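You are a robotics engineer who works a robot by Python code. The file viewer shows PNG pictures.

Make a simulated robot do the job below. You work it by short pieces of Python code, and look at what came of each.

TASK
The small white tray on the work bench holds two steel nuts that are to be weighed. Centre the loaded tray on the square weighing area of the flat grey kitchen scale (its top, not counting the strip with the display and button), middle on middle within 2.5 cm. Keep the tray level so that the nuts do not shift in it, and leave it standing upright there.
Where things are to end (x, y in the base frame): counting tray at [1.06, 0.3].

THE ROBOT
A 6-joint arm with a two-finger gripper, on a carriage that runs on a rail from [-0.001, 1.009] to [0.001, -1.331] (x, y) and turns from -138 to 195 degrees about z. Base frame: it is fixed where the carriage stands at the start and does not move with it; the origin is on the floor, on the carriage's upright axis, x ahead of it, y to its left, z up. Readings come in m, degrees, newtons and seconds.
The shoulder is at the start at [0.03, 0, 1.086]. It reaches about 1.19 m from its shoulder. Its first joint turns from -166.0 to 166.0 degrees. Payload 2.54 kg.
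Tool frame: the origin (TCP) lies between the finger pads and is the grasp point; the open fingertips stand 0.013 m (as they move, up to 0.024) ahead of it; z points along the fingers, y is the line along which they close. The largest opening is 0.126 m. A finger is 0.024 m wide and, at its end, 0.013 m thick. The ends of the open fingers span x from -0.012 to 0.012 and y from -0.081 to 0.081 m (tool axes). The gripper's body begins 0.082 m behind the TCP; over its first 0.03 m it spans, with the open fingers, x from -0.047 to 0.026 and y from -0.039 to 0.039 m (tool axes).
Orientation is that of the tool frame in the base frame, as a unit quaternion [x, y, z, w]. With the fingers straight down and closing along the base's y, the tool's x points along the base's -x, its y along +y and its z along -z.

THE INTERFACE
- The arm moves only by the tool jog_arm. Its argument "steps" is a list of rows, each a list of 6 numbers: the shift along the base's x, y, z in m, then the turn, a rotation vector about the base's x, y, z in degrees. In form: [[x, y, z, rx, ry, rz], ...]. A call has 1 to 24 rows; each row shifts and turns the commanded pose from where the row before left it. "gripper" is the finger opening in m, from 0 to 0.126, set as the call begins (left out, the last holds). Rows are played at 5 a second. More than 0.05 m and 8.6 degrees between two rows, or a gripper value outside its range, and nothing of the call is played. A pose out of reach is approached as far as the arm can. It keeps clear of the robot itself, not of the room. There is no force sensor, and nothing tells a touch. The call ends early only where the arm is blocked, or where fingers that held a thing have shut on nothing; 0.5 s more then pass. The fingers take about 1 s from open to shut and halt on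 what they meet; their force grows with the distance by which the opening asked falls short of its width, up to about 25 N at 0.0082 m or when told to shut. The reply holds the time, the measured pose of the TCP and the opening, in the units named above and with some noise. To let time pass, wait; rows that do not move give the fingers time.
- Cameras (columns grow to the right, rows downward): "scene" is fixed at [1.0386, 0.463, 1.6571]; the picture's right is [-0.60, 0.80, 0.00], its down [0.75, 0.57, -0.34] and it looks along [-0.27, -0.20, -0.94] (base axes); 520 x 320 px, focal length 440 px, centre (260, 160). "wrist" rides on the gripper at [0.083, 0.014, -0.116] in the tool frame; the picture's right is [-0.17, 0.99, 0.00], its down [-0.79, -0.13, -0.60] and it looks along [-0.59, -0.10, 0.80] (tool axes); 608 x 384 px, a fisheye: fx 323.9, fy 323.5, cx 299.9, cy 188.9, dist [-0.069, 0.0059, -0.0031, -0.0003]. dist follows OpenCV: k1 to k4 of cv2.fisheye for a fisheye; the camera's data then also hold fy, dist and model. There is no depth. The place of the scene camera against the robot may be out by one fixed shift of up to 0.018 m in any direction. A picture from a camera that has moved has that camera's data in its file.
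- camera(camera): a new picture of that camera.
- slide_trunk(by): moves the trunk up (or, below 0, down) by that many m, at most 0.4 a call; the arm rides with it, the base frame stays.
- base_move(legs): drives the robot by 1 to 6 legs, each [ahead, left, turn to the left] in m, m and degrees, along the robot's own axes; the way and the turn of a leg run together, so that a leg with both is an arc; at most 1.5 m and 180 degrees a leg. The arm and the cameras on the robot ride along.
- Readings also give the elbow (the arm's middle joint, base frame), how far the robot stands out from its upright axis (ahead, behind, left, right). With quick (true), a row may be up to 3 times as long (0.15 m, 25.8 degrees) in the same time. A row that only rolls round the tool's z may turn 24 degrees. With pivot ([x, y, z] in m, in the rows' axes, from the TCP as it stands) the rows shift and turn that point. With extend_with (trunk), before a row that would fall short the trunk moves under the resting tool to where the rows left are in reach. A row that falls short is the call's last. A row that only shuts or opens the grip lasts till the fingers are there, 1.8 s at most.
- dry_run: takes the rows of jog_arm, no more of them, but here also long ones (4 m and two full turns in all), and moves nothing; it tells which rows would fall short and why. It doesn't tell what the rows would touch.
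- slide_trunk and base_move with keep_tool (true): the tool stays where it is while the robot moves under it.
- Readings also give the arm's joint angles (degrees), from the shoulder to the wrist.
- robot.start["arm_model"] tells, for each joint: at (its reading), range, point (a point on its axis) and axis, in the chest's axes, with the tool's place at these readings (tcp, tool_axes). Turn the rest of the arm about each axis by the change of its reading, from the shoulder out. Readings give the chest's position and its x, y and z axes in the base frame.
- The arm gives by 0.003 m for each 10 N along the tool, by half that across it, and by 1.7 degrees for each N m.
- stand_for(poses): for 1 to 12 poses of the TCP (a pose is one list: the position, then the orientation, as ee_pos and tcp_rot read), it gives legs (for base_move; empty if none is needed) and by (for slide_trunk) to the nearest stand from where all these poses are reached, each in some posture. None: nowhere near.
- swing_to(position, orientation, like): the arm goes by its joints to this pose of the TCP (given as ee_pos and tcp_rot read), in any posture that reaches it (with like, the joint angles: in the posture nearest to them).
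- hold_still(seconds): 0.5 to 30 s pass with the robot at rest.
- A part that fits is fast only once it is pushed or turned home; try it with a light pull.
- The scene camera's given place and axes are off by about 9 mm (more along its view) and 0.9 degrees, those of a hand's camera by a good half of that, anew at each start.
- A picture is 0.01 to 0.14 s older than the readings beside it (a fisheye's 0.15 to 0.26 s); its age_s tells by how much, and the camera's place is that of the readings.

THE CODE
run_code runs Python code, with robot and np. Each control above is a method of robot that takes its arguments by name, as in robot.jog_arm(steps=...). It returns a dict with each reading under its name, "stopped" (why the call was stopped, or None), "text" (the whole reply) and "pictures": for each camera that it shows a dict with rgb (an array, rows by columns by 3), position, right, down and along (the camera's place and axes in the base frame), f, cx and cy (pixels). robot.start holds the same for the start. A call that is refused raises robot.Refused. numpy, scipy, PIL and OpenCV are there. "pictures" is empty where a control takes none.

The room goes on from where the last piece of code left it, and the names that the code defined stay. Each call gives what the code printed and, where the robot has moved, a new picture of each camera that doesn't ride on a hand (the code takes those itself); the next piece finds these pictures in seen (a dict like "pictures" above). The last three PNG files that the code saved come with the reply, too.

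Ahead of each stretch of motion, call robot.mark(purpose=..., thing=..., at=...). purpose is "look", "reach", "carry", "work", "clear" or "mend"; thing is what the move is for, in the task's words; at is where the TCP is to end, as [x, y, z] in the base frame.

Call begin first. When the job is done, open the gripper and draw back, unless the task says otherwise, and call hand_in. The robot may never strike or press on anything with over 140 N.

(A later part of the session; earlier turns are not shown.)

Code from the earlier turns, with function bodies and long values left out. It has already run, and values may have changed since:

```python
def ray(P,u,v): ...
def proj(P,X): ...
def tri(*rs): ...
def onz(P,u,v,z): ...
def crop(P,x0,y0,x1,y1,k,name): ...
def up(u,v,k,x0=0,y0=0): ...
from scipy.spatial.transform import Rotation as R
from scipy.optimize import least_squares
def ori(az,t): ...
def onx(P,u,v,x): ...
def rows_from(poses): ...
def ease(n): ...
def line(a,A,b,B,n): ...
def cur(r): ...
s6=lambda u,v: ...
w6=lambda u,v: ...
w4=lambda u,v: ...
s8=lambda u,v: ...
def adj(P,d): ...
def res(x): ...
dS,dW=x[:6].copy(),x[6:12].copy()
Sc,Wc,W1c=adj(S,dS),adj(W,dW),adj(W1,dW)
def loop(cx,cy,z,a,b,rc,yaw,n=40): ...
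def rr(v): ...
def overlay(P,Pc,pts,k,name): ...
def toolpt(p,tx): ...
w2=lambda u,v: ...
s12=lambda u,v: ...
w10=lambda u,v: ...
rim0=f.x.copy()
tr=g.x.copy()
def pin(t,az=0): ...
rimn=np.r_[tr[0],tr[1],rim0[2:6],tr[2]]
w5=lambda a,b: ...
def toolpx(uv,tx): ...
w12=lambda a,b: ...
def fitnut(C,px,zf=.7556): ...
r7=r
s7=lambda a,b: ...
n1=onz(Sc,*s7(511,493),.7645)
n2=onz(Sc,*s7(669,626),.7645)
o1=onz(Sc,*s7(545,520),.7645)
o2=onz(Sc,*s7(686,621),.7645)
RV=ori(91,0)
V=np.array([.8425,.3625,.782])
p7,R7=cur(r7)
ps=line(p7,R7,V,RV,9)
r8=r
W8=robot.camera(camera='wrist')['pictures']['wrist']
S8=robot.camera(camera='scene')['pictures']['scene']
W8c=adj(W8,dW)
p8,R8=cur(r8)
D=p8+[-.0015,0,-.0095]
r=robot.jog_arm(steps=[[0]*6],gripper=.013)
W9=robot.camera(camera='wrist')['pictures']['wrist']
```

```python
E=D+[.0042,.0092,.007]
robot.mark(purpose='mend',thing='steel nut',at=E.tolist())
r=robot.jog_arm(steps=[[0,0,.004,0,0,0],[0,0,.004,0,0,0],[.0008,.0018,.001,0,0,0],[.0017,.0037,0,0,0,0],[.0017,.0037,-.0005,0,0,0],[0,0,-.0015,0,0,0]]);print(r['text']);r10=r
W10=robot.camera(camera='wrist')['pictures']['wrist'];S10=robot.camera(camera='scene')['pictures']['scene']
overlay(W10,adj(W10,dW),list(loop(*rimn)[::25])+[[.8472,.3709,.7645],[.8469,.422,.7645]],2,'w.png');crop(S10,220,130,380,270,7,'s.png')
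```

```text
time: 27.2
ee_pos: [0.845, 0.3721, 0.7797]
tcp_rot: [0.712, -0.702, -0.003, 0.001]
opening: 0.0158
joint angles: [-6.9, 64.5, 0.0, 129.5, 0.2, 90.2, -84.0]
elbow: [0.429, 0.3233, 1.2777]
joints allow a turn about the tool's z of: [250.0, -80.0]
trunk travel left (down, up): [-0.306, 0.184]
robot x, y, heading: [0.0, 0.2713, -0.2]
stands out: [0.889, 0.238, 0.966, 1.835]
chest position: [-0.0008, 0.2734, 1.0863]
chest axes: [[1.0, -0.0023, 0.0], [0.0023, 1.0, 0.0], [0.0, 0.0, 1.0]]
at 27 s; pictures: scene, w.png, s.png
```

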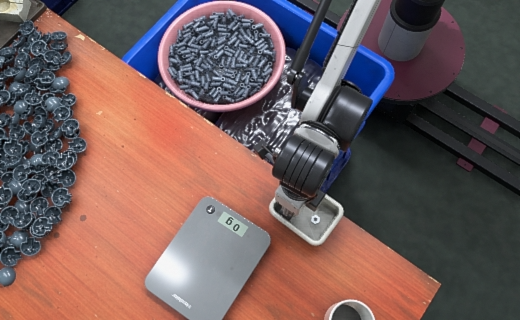

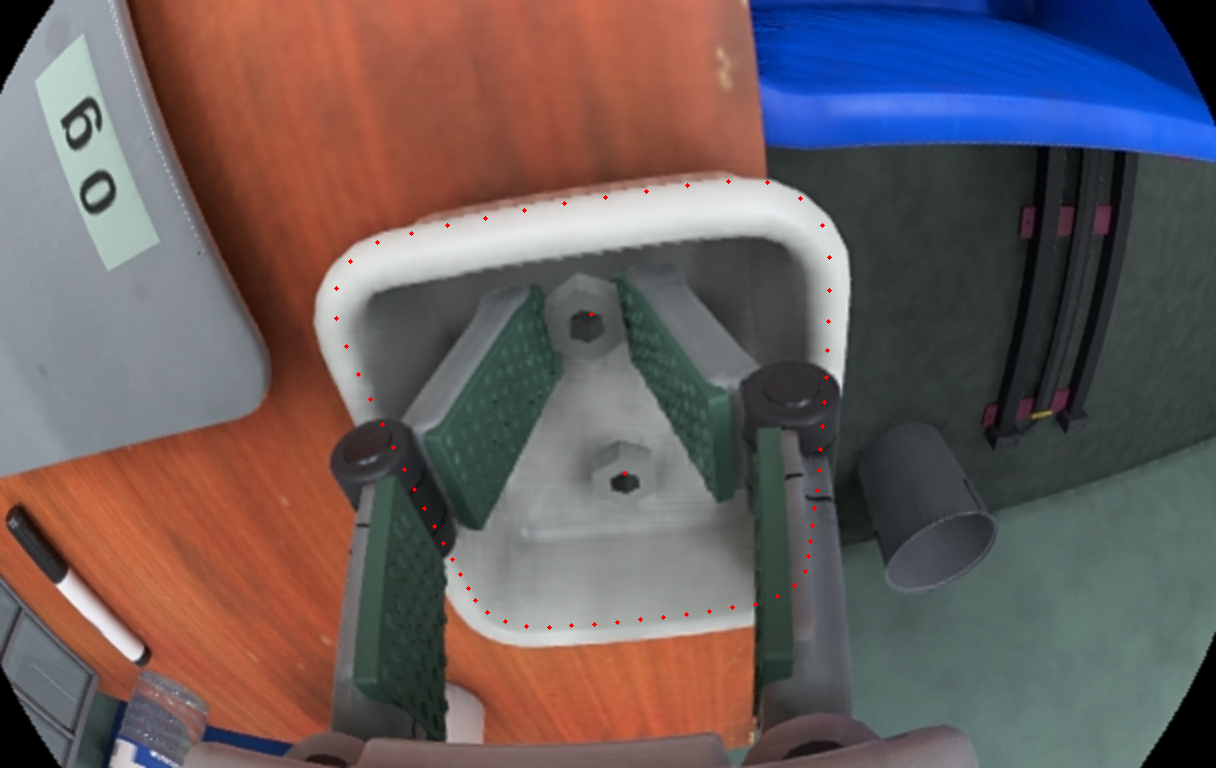

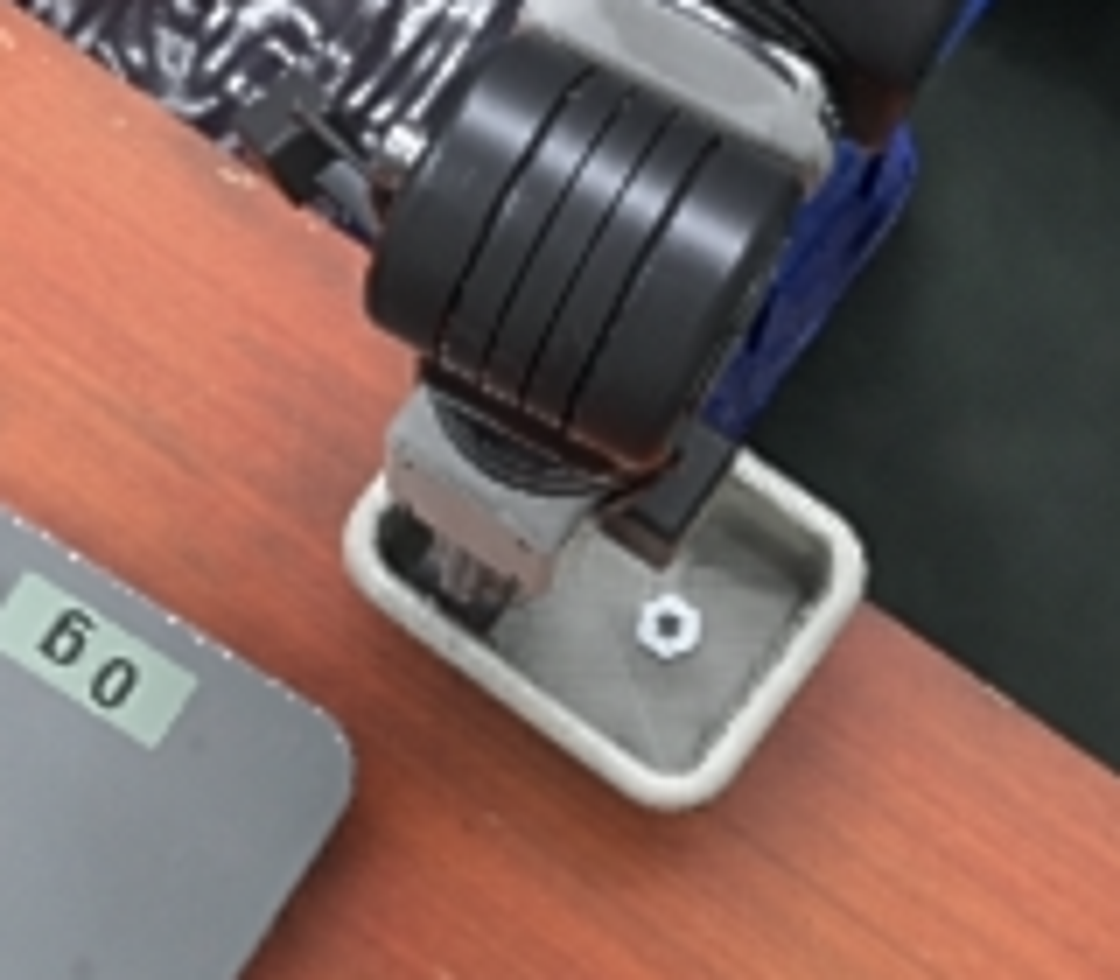

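```python
from scipy.interpolate import CubicSpline
robot.mark(purpose='mend',thing='steel nut',at=[.845,.372,.778])
r=robot.jog_arm(steps=[[0,0,-.0015,0,0,0]])
r=robot.jog_arm(steps=[[0]*6],gripper=.034);print(r['ee_pos'],r['opening'],r['stopped'])
pA,RA=cur(r)
TP=25;RW=pin(TP);GW=np.array([.7967,.3975,.7875]);zW=RW.apply([0,0,1])
def spline(pts,n):
    pts=np.array(pts);L=np.r_[0,np.cumsum(np.linalg.norm(np.diff(pts,axis=0),axis=1))]
    return CubicSpline(L/L[-1],pts,bc_type='natural')(ease(n))
P=spline([pA,pA+[0,.001,.025],pA+[-.008,.006,.052],[.808,.390,.845],GW-zW*.043+[.003,0,0],GW-zW*.02,GW],18)
w=(RW*RA.inv()).as_rotvec();ss=np.clip((ease(18)-.12)/.68,0,1);ss=ss*ss*(3-2*ss)
ps=[(p,R.from_rotvec(w*s)*RA) for p,s in zip(P,ss)]
RL=loop(.8449,.3975,*rim0[2:6],0)
fp=np.array([[a,sy*b,c] for a in (-.012,0,.012) for sy in (-1,1) for b,c in [(.017,.019),(.029,.023),(.023,.021),(.031,0),(.033,-.018),(.021,0),(.025,-.018)]])
cl=[round(min(np.linalg.norm(RL-X,axis=1).min() for X in p+Q.apply(fp))-.0043,4) for p,Q in ps];print(cl)
assert min(cl)>.003
robot.mark(purpose='reach',thing='small white tray',at=GW.tolist())
r=robot.jog_arm(steps=rows_from(ps));print(r['text']);r11=r
W11=robot.camera(camera='wrist')['pictures']['wrist'];S11=robot.camera(camera='scene')['pictures']['scene']
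overlay(W11,adj(W11,dW),list(RL[::25]),2,'w.png');crop(S11,220,130,380,270,7,'s.png')
```

```text
[0.8453, 0.3723, 0.778] 0.0318 None
[np.float64(0.0102), np.float64(0.0108), np.float64(0.0114), np.float64(0.0102), np.float64(0.0131), np.float64(0.0132), np.float64(0.0126), np.float64(0.0156), np.float64(0.0194), np.float64(0.0225), np.float64(0.025), np.float64(0.0261), np.float64(0.0236), np.float64(0.0146), np.float64(0.0105), np.float64(0.0125), np.float64(0.0151), np.float64(0.0145), np.float64(0.0145)]
time: 32.4
ee_pos: [0.7967, 0.3971, 0.7877]
tcp_rot: [0.692, -0.688, 0.153, -0.154]
opening: 0.0309
joint angles: [-10.6, 53.6, 0.0, 147.9, -4.7, 65.3, -78.8]
elbow: [0.3826, 0.3383, 1.3529]
joints allow a turn about the tool's z of: [250.0, -90.0]
trunk travel left (down, up): [-0.306, 0.184]
robot x, y, heading: [0.0, 0.2713, -0.2]
stands out: [0.832, 0.238, 0.966, 1.835]
chest position: [-0.0008, 0.2734, 1.0864]
chest axes: [[1.0, -0.0023, 0.0], [0.0023, 1.0, 0.0], [0.0, 0.0, 1.0]]
at 32 s; pictures: scene, w.png, s.png
```

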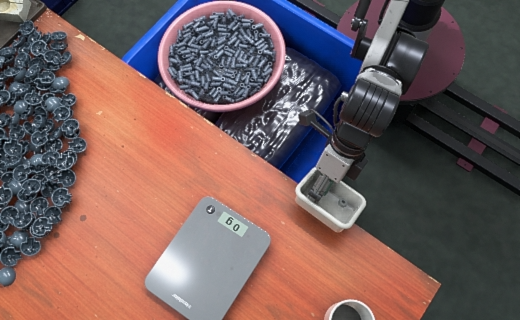

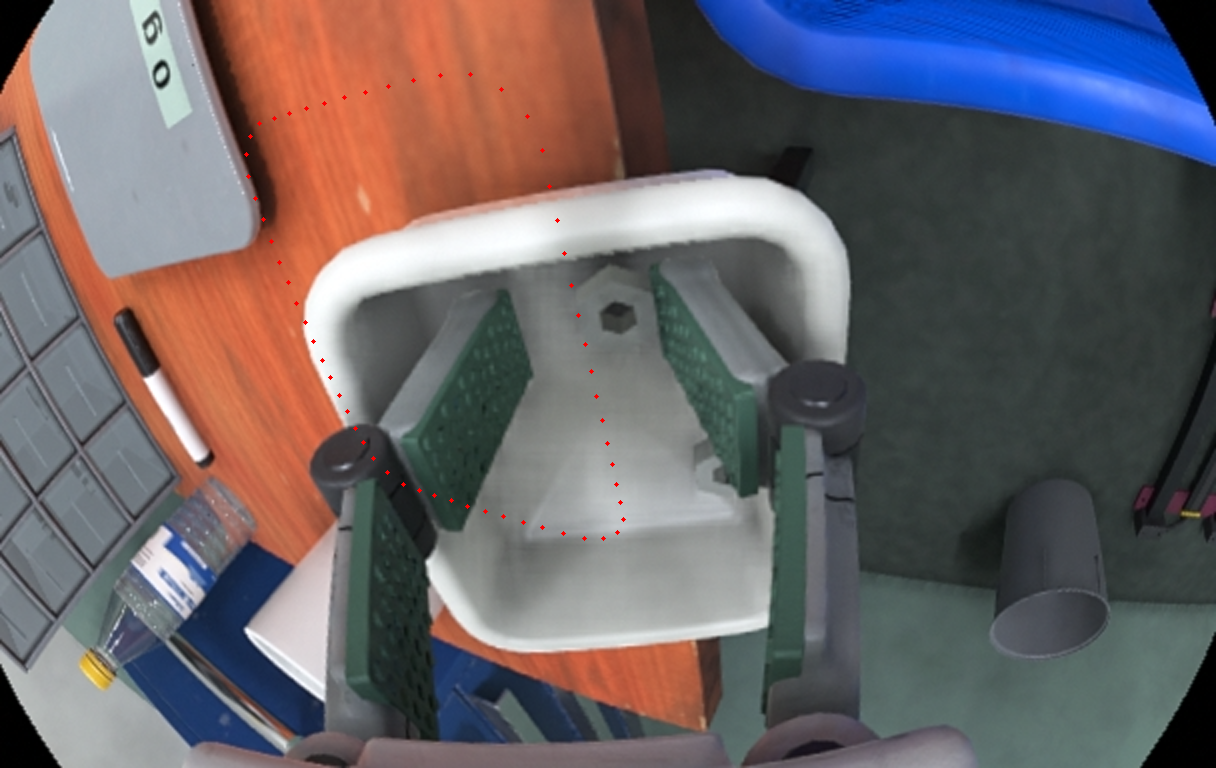

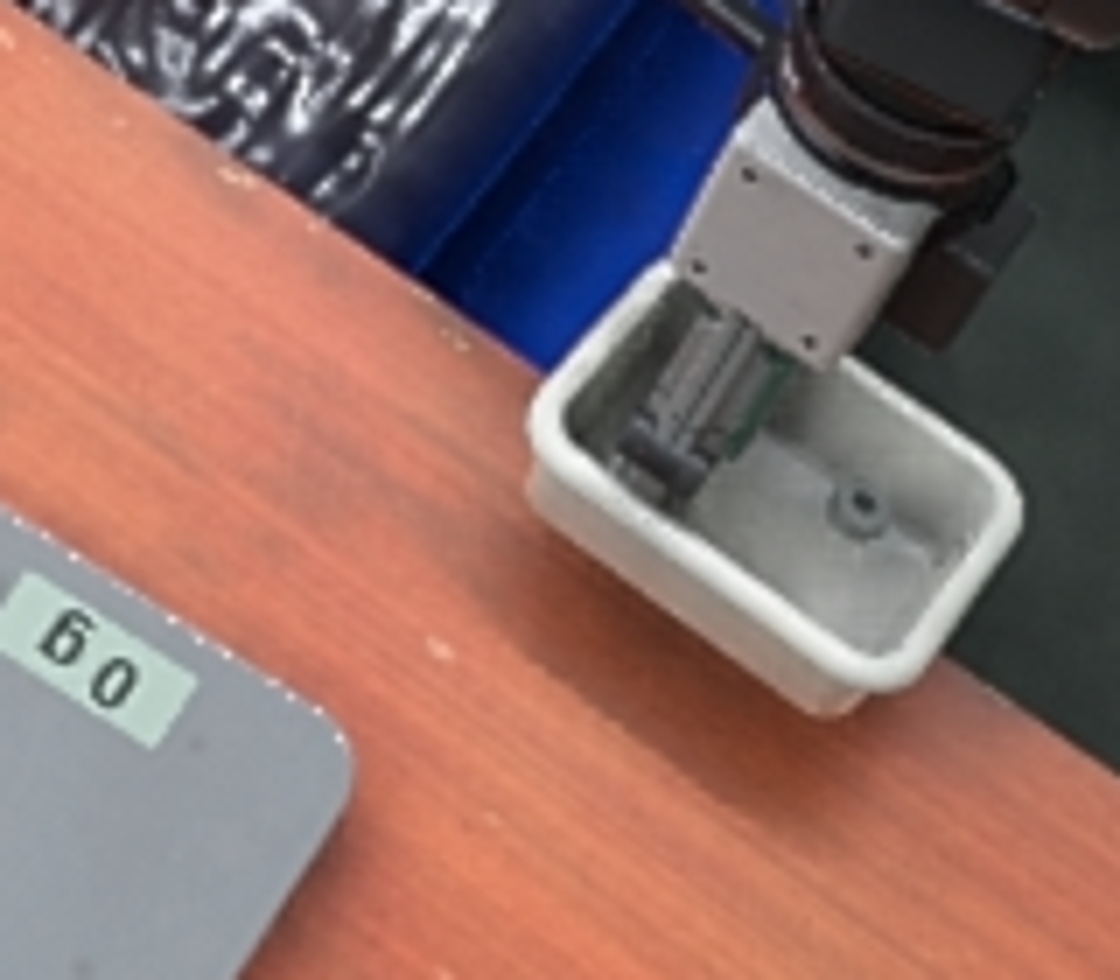

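```python
p11,R11=cur(r11);n=14
Bk=np.array([.853,.385,.7785]);w=(RA*R11.inv()).as_rotvec()
t=np.linspace(0,1,n+1);sm=lambda a:(lambda c:c*c*(3-2*c))(np.clip(a,0,1))
ps=[(np.r_[p11[:2]+(Bk-p11)[:2]*sm(a/.8),p11[2]+(Bk[2]-p11[2])*sm((a-.5)/.5)+.002*np.sin(np.pi*a)],R.from_rotvec(w*sm(a/.65))*R11) for a in t]
bt=np.array([[0,b,.025] for b in np.linspace(-.04,.04,41)])
print([round(min([X[2]-.7535 for X in p+Q.apply(bt) if X[0]>.795]),4) for p,Q in ps])
robot.mark(purpose='mend',thing='small white tray',at=Bk.tolist())
r=robot.jog_arm(steps=rows_from(ps));print(r['text']);r12=r
W12=robot.camera(camera='wrist')['pictures']['wrist'];S12=robot.camera(camera='scene')['pictures']['scene']
crop(W12,130,60,460,350,4,'w.png');crop(S12,220,130,380,270,7,'s.png')
```

```text
[np.float64(0.0065), np.float64(0.0061), np.float64(0.0059), np.float64(0.0054), np.float64(0.0055), np.float64(0.006), np.float64(0.0075), np.float64(0.0091), np.float64(0.0102), np.float64(0.009), np.float64(0.0069), np.float64(0.0046), np.float64(0.0025), np.float64(0.0007), np.float64(-0.0002)]
time: 35.5
ee_pos: [0.8525, 0.3844, 0.7793]
tcp_rot: [0.71, -0.704, -0.002, 0.001]
opening: 0.0321
joint angles: [-7.8, 65.6, 0.0, 128.3, 0.0, 90.1, -82.9]
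elbow: [0.4347, 0.3261, 1.2711]
joints allow a turn about the tool's z of: [250.0, -90.0]
trunk travel left (down, up): [-0.306, 0.184]
robot x, y, heading: [0.0, 0.2713, -0.2]
stands out: [0.901, 0.238, 0.966, 1.835]
chest position: [-0.0007, 0.2734, 1.0864]
chest axes: [[1.0, -0.0023, -0.0001], [0.0023, 1.0, 0.0], [0.0001, 0.0, 1.0]]
at 35 s; pictures: scene, w.png, s.png
```

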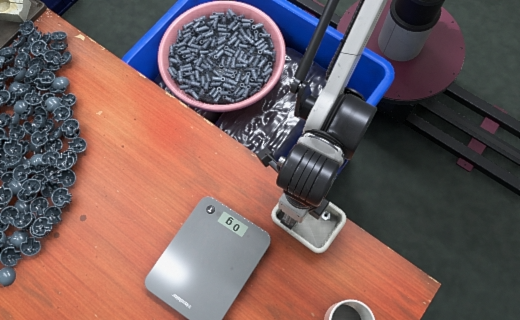

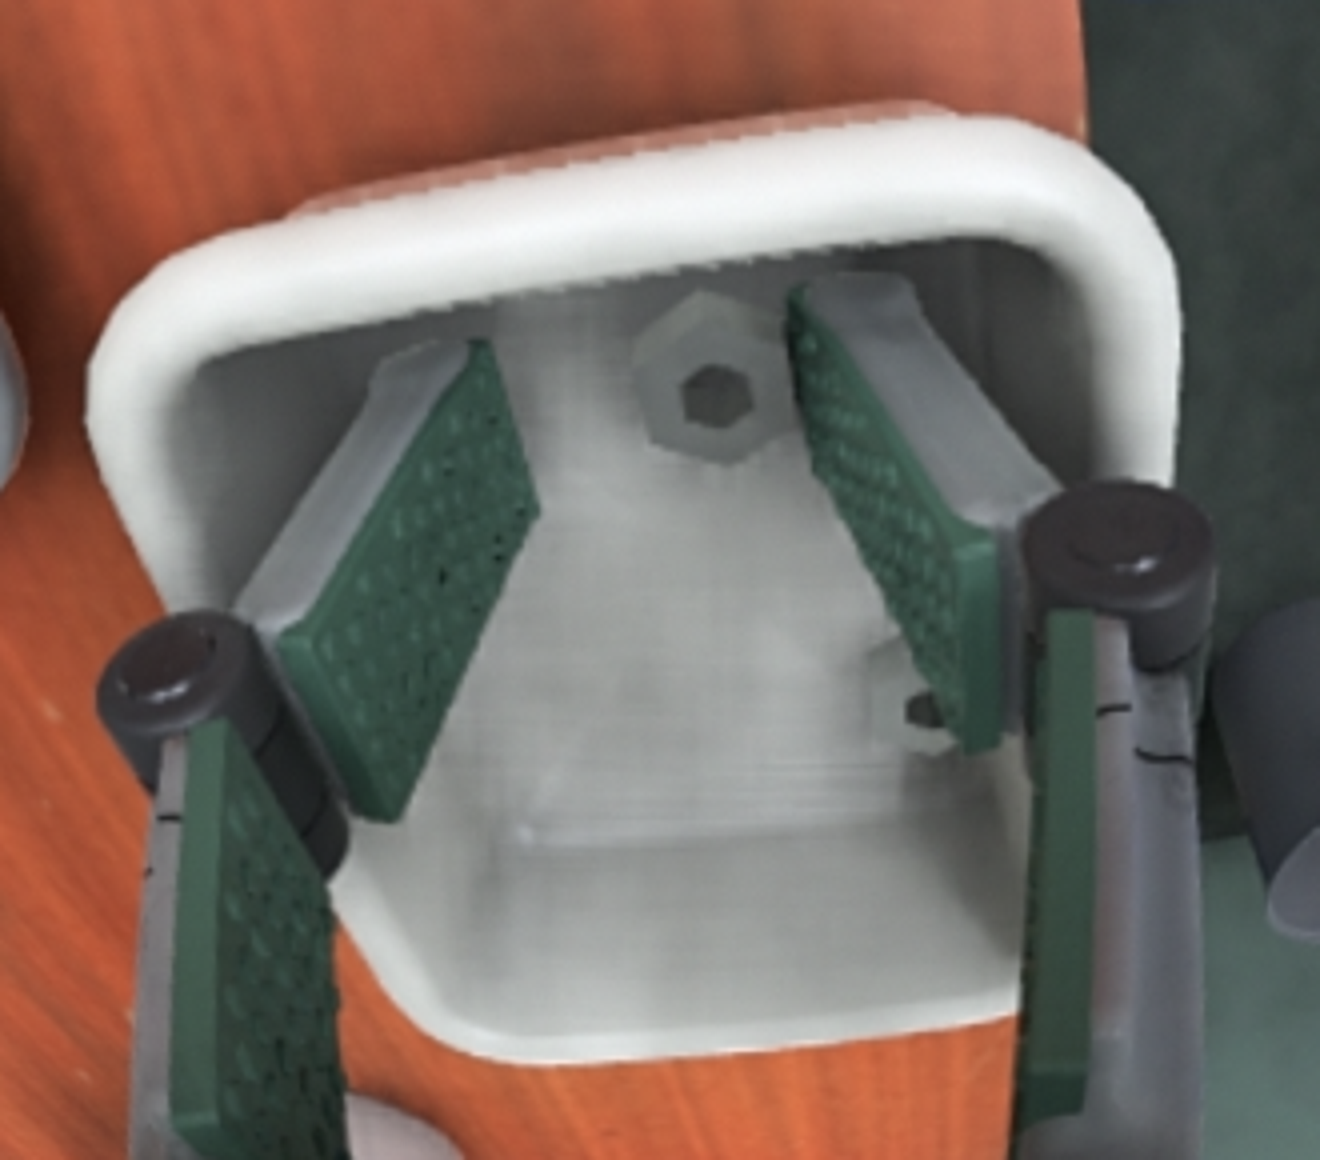

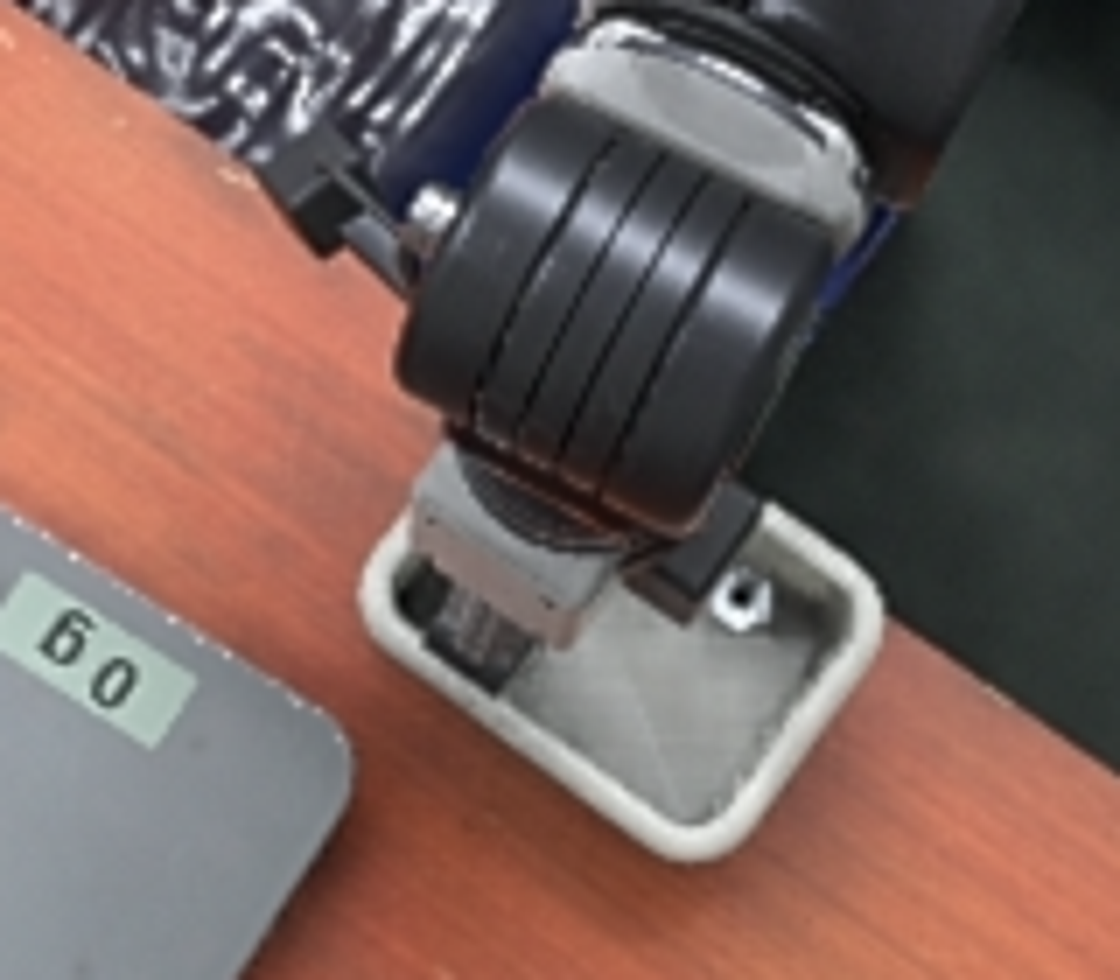

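```python
robot.mark(purpose='mend',thing='steel nut',at=[.853,.385,.786])
r=robot.jog_arm(steps=[[0]*6],gripper=.014);print(r['ee_pos'],r['opening'],r['stopped'])
r=robot.jog_arm(steps=[[0]*6],gripper=.022);print(r['ee_pos'],r['opening'],r['stopped'])
r=robot.jog_arm(steps=[[0,0,.003,0,0,0],[0,0,.004,0,0,0]]);print(r['text']);r13=r
W13=robot.camera(camera='wrist')['pictures']['wrist'];S13=robot.camera(camera='scene')['pictures']['scene']
crop(W13,130,60,460,350,4,'w.png');crop(S13,220,130,380,270,7,'s.png')
```

```text
[0.8524, 0.3845, 0.7793] 0.0158 None
[0.8524, 0.3845, 0.7793] 0.0214 None
time: 37.7
ee_pos: [0.8526, 0.3851, 0.7853]
tcp_rot: [0.71, -0.704, -0.002, 0.001]
opening: 0.0214
joint angles: [-7.8, 65.1, 0.0, 127.7, 0.0, 90.2, -82.9]
elbow: [0.4329, 0.3267, 1.2729]
joints allow a turn about the tool's z of: [250.0, -90.0]
trunk travel left (down, up): [-0.306, 0.184]
robot x, y, heading: [0.0, 0.2713, -0.2]
stands out: [0.899, 0.237, 0.966, 1.835]
chest position: [-0.0008, 0.2734, 1.0864]
chest axes: [[1.0, -0.0023, 0.0], [0.0023, 1.0, 0.0], [0.0, 0.0, 1.0]]
at 38 s; pictures: scene, w.png, s.png
```

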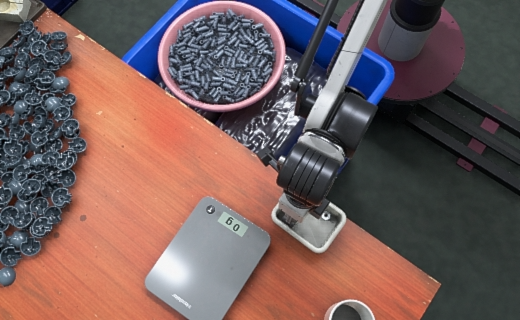

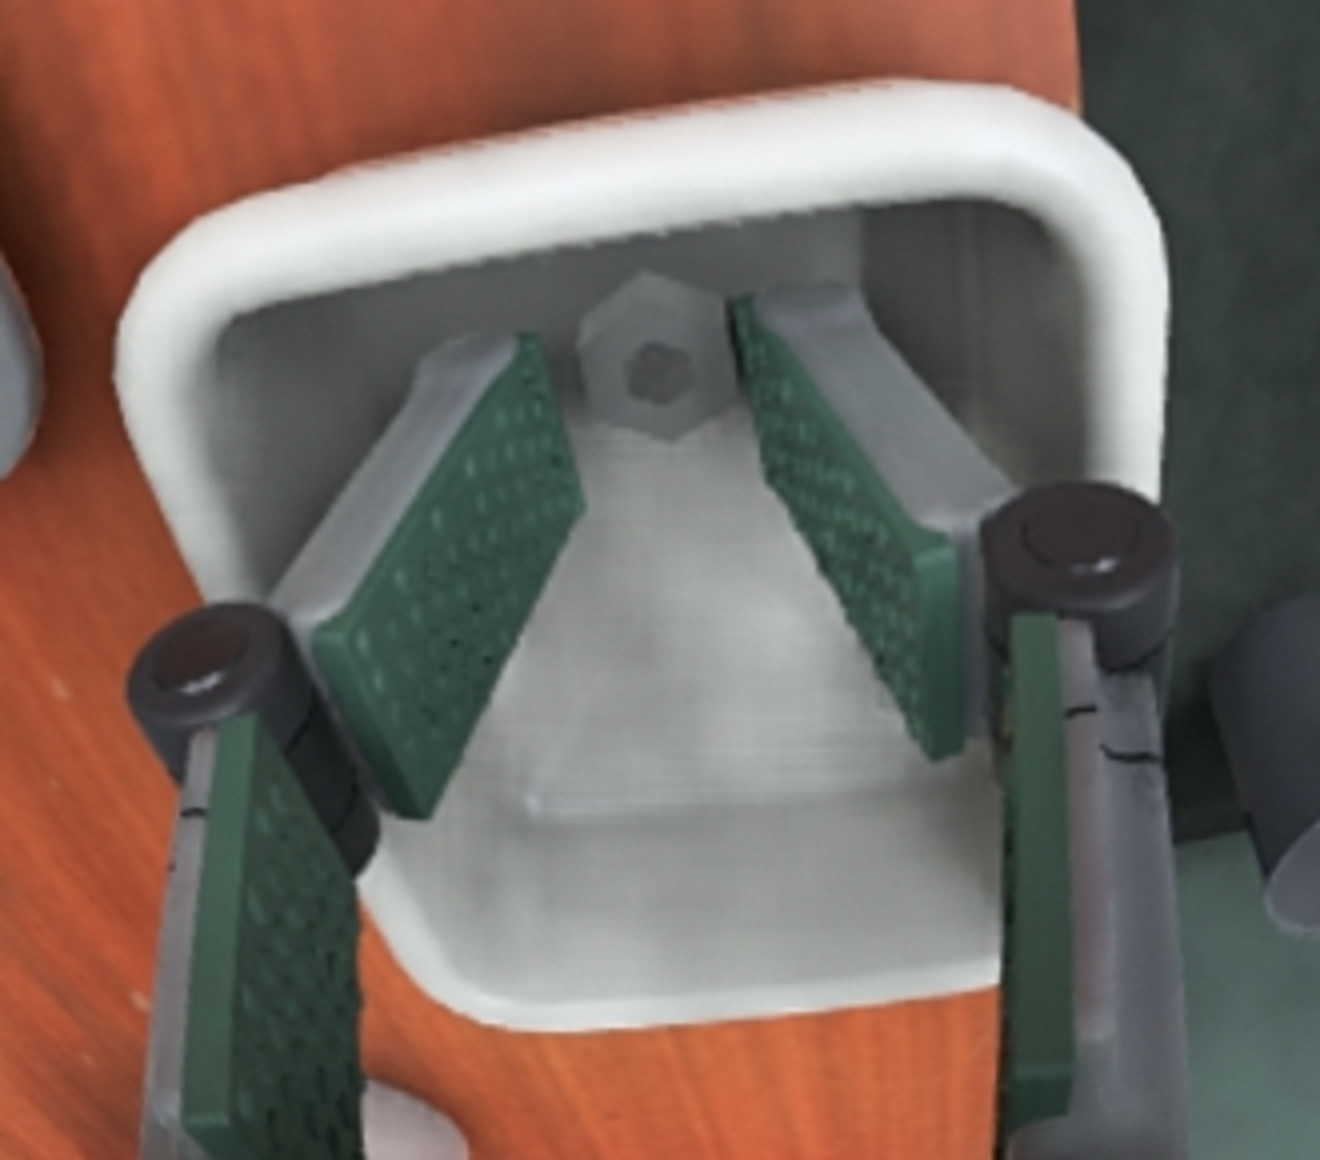

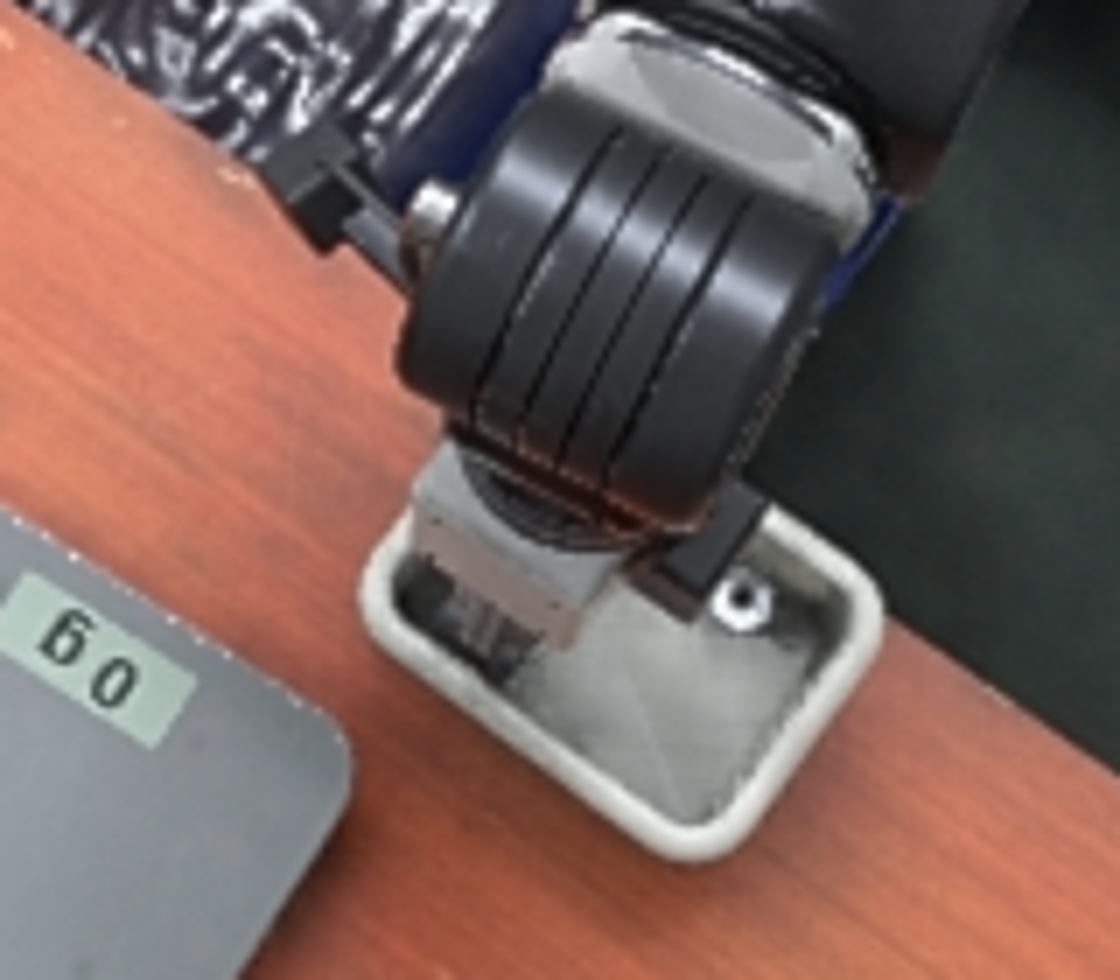

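```python
ed=[ray(Sc,*s7(*p)) for p in [(360,595),(395,530),(420,665),(560,772),(690,860),(790,770),(850,690),(884,620),(820,545),(790,720),(600,770)]]
g=least_squares(lambda v:rr(np.r_[v[0],v[1],rim0[2:6],v[2],rim0[7]])[:9],[.855,.41,0],x_scale=[.001,.001,.02]);tr=g.x.copy();print(tr,np.std(g.fun))
n2=onz(Sc,*s7(744,598),.7645);print(n2,n2[:2]-tr[:2])
W13c=adj(W13,dW);wq=lambda a,b:up(a,b,4,130,60)
ed=[ray(W13c,*wq(*p)) for p in [(114,370),(200,215),(600,122),(900,79),(1080,120),(1168,270),(1163,450),(170,530),(440,990),(560,1032),(900,997),(600,235),(1090,400)]]
g=least_squares(lambda v:rr(np.r_[v[0],v[1],v[3],rim0[3:6],v[2],rim0[7]]),[.855,.41,0,.789],x_scale=[.001,.001,.02,.001]);print(g.x,np.std(g.fun))
print(onz(W13c,*wq(660,372),.7645+g.x[3]-rim0[2]),onz(adj(W12,dW),*wq(932,711),.7645+g.x[3]-rim0[2]))
for n,p in [('L tip in',(533,335)),('L tip out',(425,355)),('L tip mid',(470,335)),('R tip in',(730,298)),('R tip out',(860,290)),('L knuckle',(128,690)),('R knuckle',(1177,540))]:print(n,toolpx(wq(*p),.011))
crop(S13,305,195,350,240,20,'s.png')
```

```text
[ 0.85575541  0.40876493 -0.02310424] 0.0007526953254796652
[0.82721305 0.43521496 0.7645    ] [-0.02854236  0.02645003]
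[0.85306775 0.41108442 0.01630709 0.79090952] 0.0005459143361463753
[0.85376151 0.3830612  0.7663417 ] [0.82626551 0.43740073 0.7663417 ]
L tip in [ 0.011  -0.0111  0.0109]
L tip out [ 0.011  -0.0232  0.0107]
L tip mid [ 0.011  -0.0185  0.0135]
R tip in [0.011  0.0102 0.0121]
R tip out [0.011  0.0238 0.0096]
L knuckle [ 0.011  -0.0422 -0.0387]
R knuckle [ 0.011   0.043  -0.0373]
at 38 s; pictures: s.png
```

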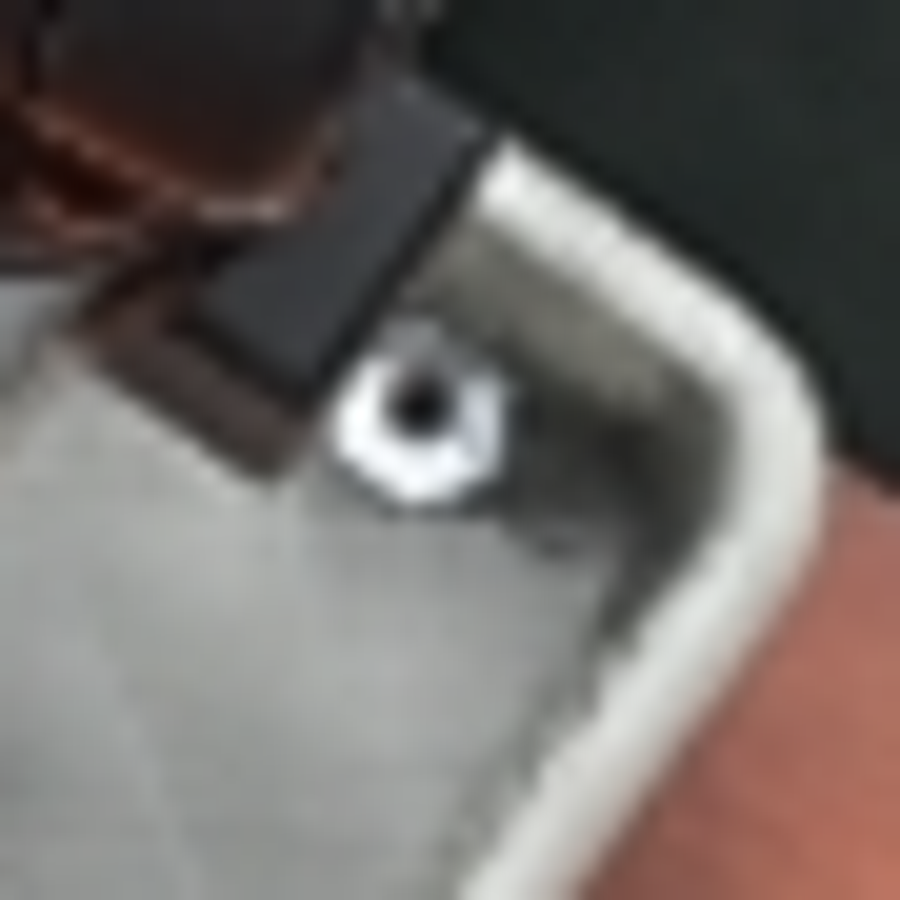

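```python
p13,R13=cur(r13);RV=ori(90,0)
Hv=np.array([.795,.436,.789])
robot.mark(purpose='mend',thing='steel nut',at=Hv.tolist())
top=np.array([.815,.420,.832])
P=spline([p13,p13+[0,.002,.02],[.842,.398,.826],top],8)
r=robot.jog_arm(steps=rows_from([(p,Q) for p,(_,Q) in zip(P,line(p13,R13,top,RV,8))]));print(r['ee_pos'],r['stopped'])
Sx=robot.camera(camera='scene')['pictures']['scene']
dif=np.abs(Sx['rgb'][228:258,290:330].astype(float)-S13['rgb'][228:258,290:330]).mean();print(dif);assert dif<14
P=spline([top,[.800,.432,.822],[.795,.436,.803],Hv],7)
r=robot.jog_arm(steps=rows_from([(p,RV) for p in P]),gripper=.051);print(r['text']);r14=r
W14=robot.camera(camera='wrist')['pictures']['wrist'];S14=robot.camera(camera='scene')['pictures']['scene']
crop(W14,130,60,460,350,4,'w.png');crop(S14,220,130,380,270,7,'s.png')
```

```text
[0.8151, 0.4194, 0.832] None
15.324722222222222
Traceback (most recent call last):
  File "code29", line 8, in <module>
    dif=np.abs(Sx['rgb'][228:258,290:330].astype(float)-S13['rgb'][228:258,290:330]).mean();print(dif);assert dif<14
                                                                                                              ^^^^^^
AssertionError
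at 40 s; pictures: scene
```

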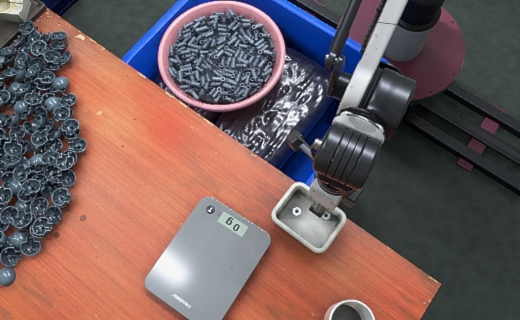

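```python
Wx=robot.camera(camera='wrist')['pictures']['wrist']
P=spline([top,[.800,.432,.822],[.795,.436,.803],Hv],7)
r=robot.jog_arm(steps=rows_from([(p,RV) for p in P]),gripper=.051);print(r['text']);r14=r
W14=robot.camera(camera='wrist')['pictures']['wrist'];S14=robot.camera(camera='scene')['pictures']['scene']
crop(Wx,0,0,608,384,2,'w0.png');crop(W14,80,0,460,300,4,'w.png');crop(S14,220,130,380,270,7,'s.png')
```

```text
time: 41.6
ee_pos: [0.796, 0.4343, 0.7889]
tcp_rot: [0.708, -0.706, -0.001, 0.001]
opening: 0.05
joint angles: [-12.0, 59.7, 0.0, 134.0, 0.0, 90.1, -78.2]
elbow: [0.4085, 0.3541, 1.3126]
joints allow a turn about the tool's z of: [250.0, -90.0]
trunk travel left (down, up): [-0.306, 0.184]
robot x, y, heading: [0.0, 0.2713, -0.2]
stands out: [0.848, 0.238, 0.966, 1.835]
chest position: [-0.0008, 0.2733, 1.0864]
chest axes: [[1.0, -0.0023, 0.0], [0.0023, 1.0, 0.0], [0.0, 0.0, 1.0]]
at 42 s; pictures: scene, w0.png, w.png, s.png
```

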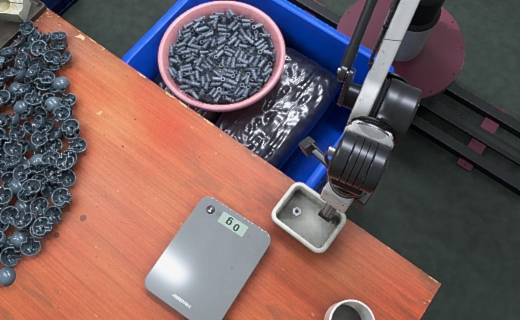

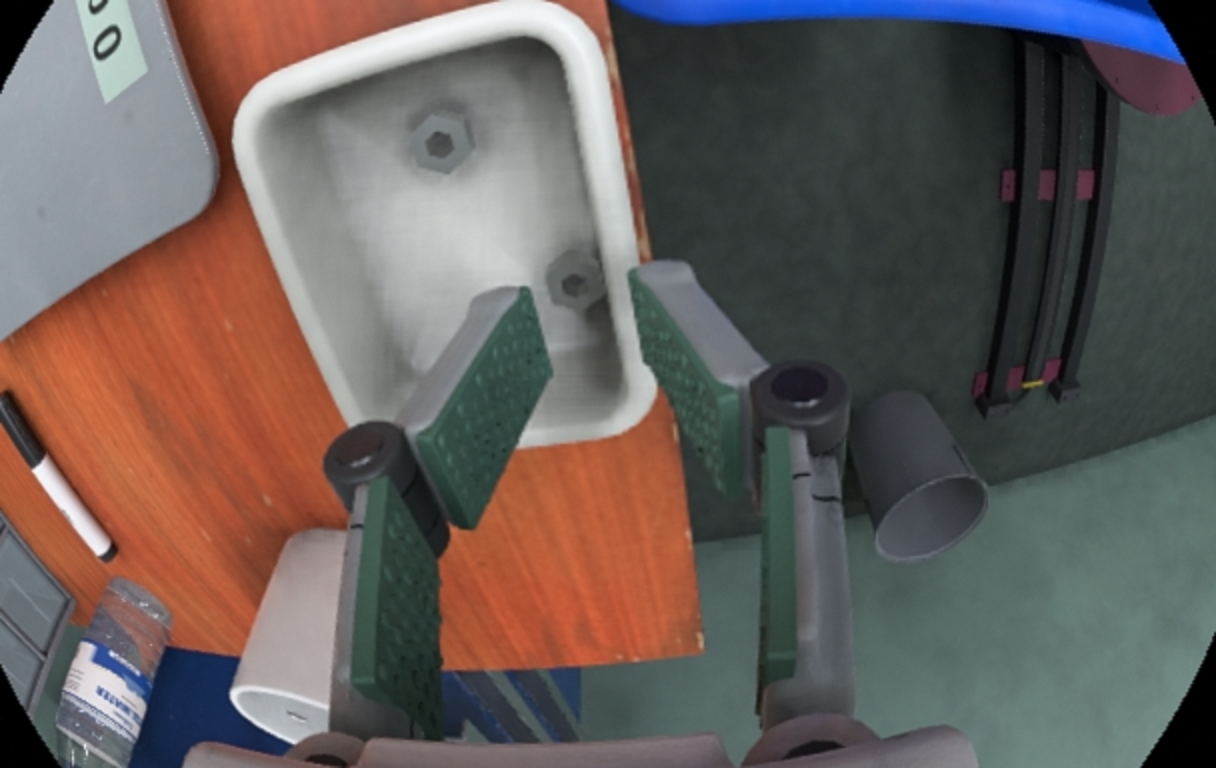

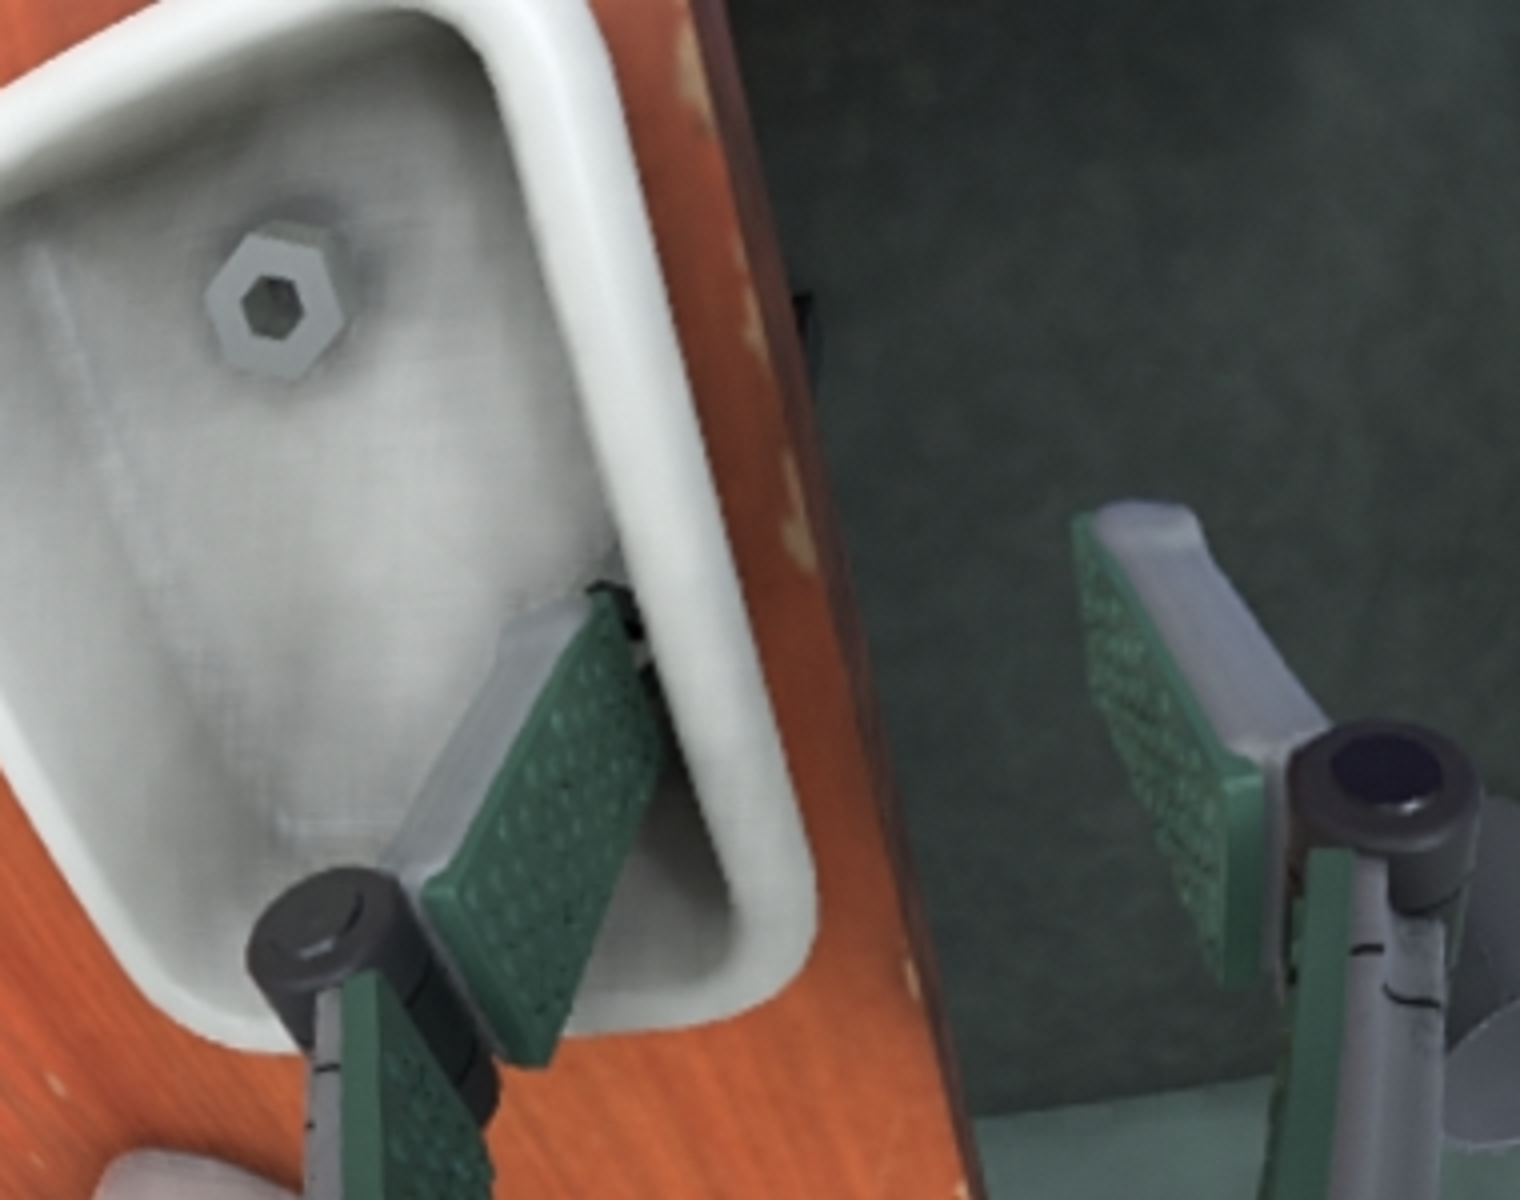

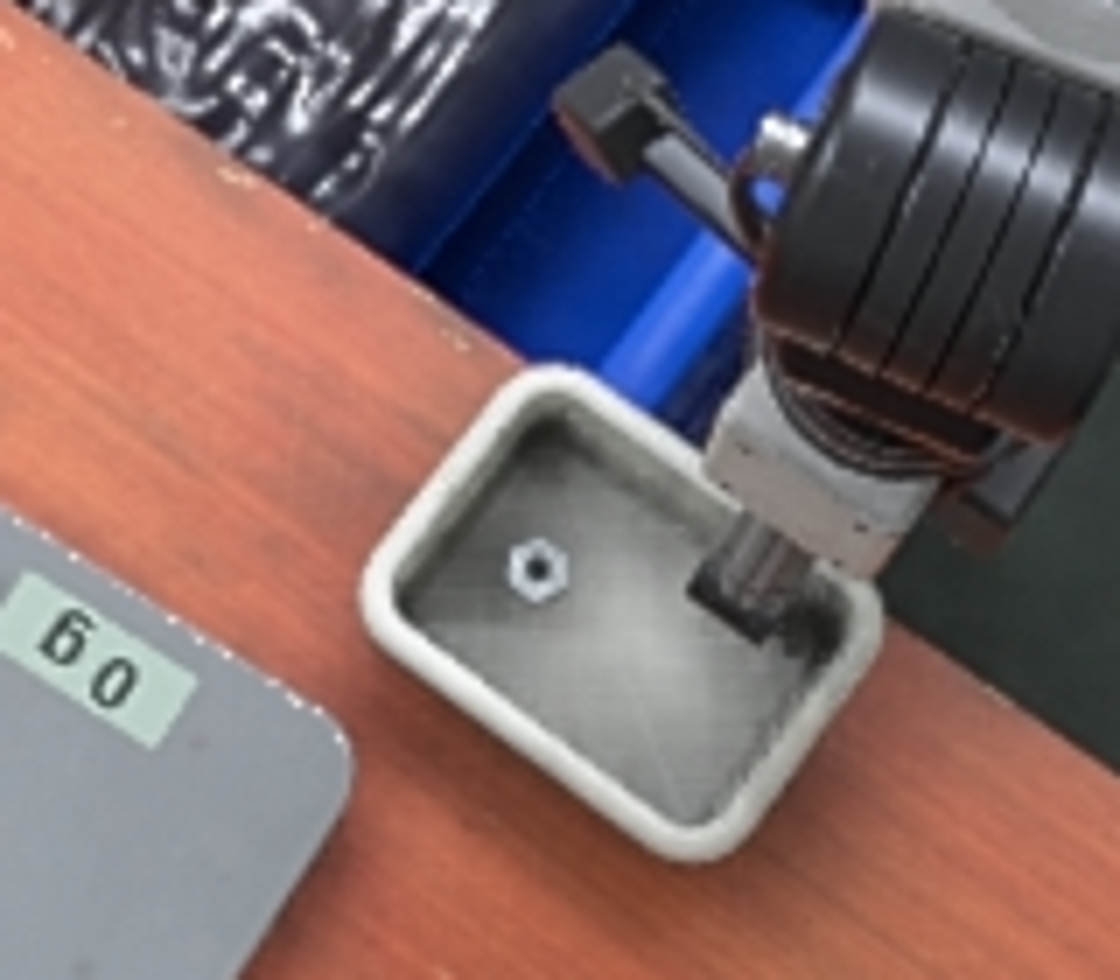

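```python
robot.mark(purpose='mend',thing='steel nut',at=[.796,.435,.784])
r=robot.jog_arm(steps=[[0,.0005,-.003,0,0,0],[0,.0005,-.0025,0,0,0]]);print(r['text']);r15=r
W15=robot.camera(camera='wrist')['pictures']['wrist']
crop(W15,80,0,460,300,4,'w.png')
```

```text
time: 42.1
ee_pos: [0.7957, 0.4364, 0.7846]
tcp_rot: [0.708, -0.706, -0.001, 0.001]
opening: 0.05
joint angles: [-12.1, 60.1, 0.0, 134.2, 0.0, 90.1, -78.1]
elbow: [0.4093, 0.3555, 1.3099]
joints allow a turn about the tool's z of: [250.0, -90.0]
trunk travel left (down, up): [-0.306, 0.184]
robot x, y, heading: [0.0, 0.2713, -0.2]
stands out: [0.848, 0.238, 0.966, 1.835]
chest position: [-0.0008, 0.2733, 1.0864]
chest axes: [[1.0, -0.0023, 0.0], [0.0023, 1.0, 0.0], [0.0, 0.0, 1.0]]
at 42 s; pictures: scene, w.png
```

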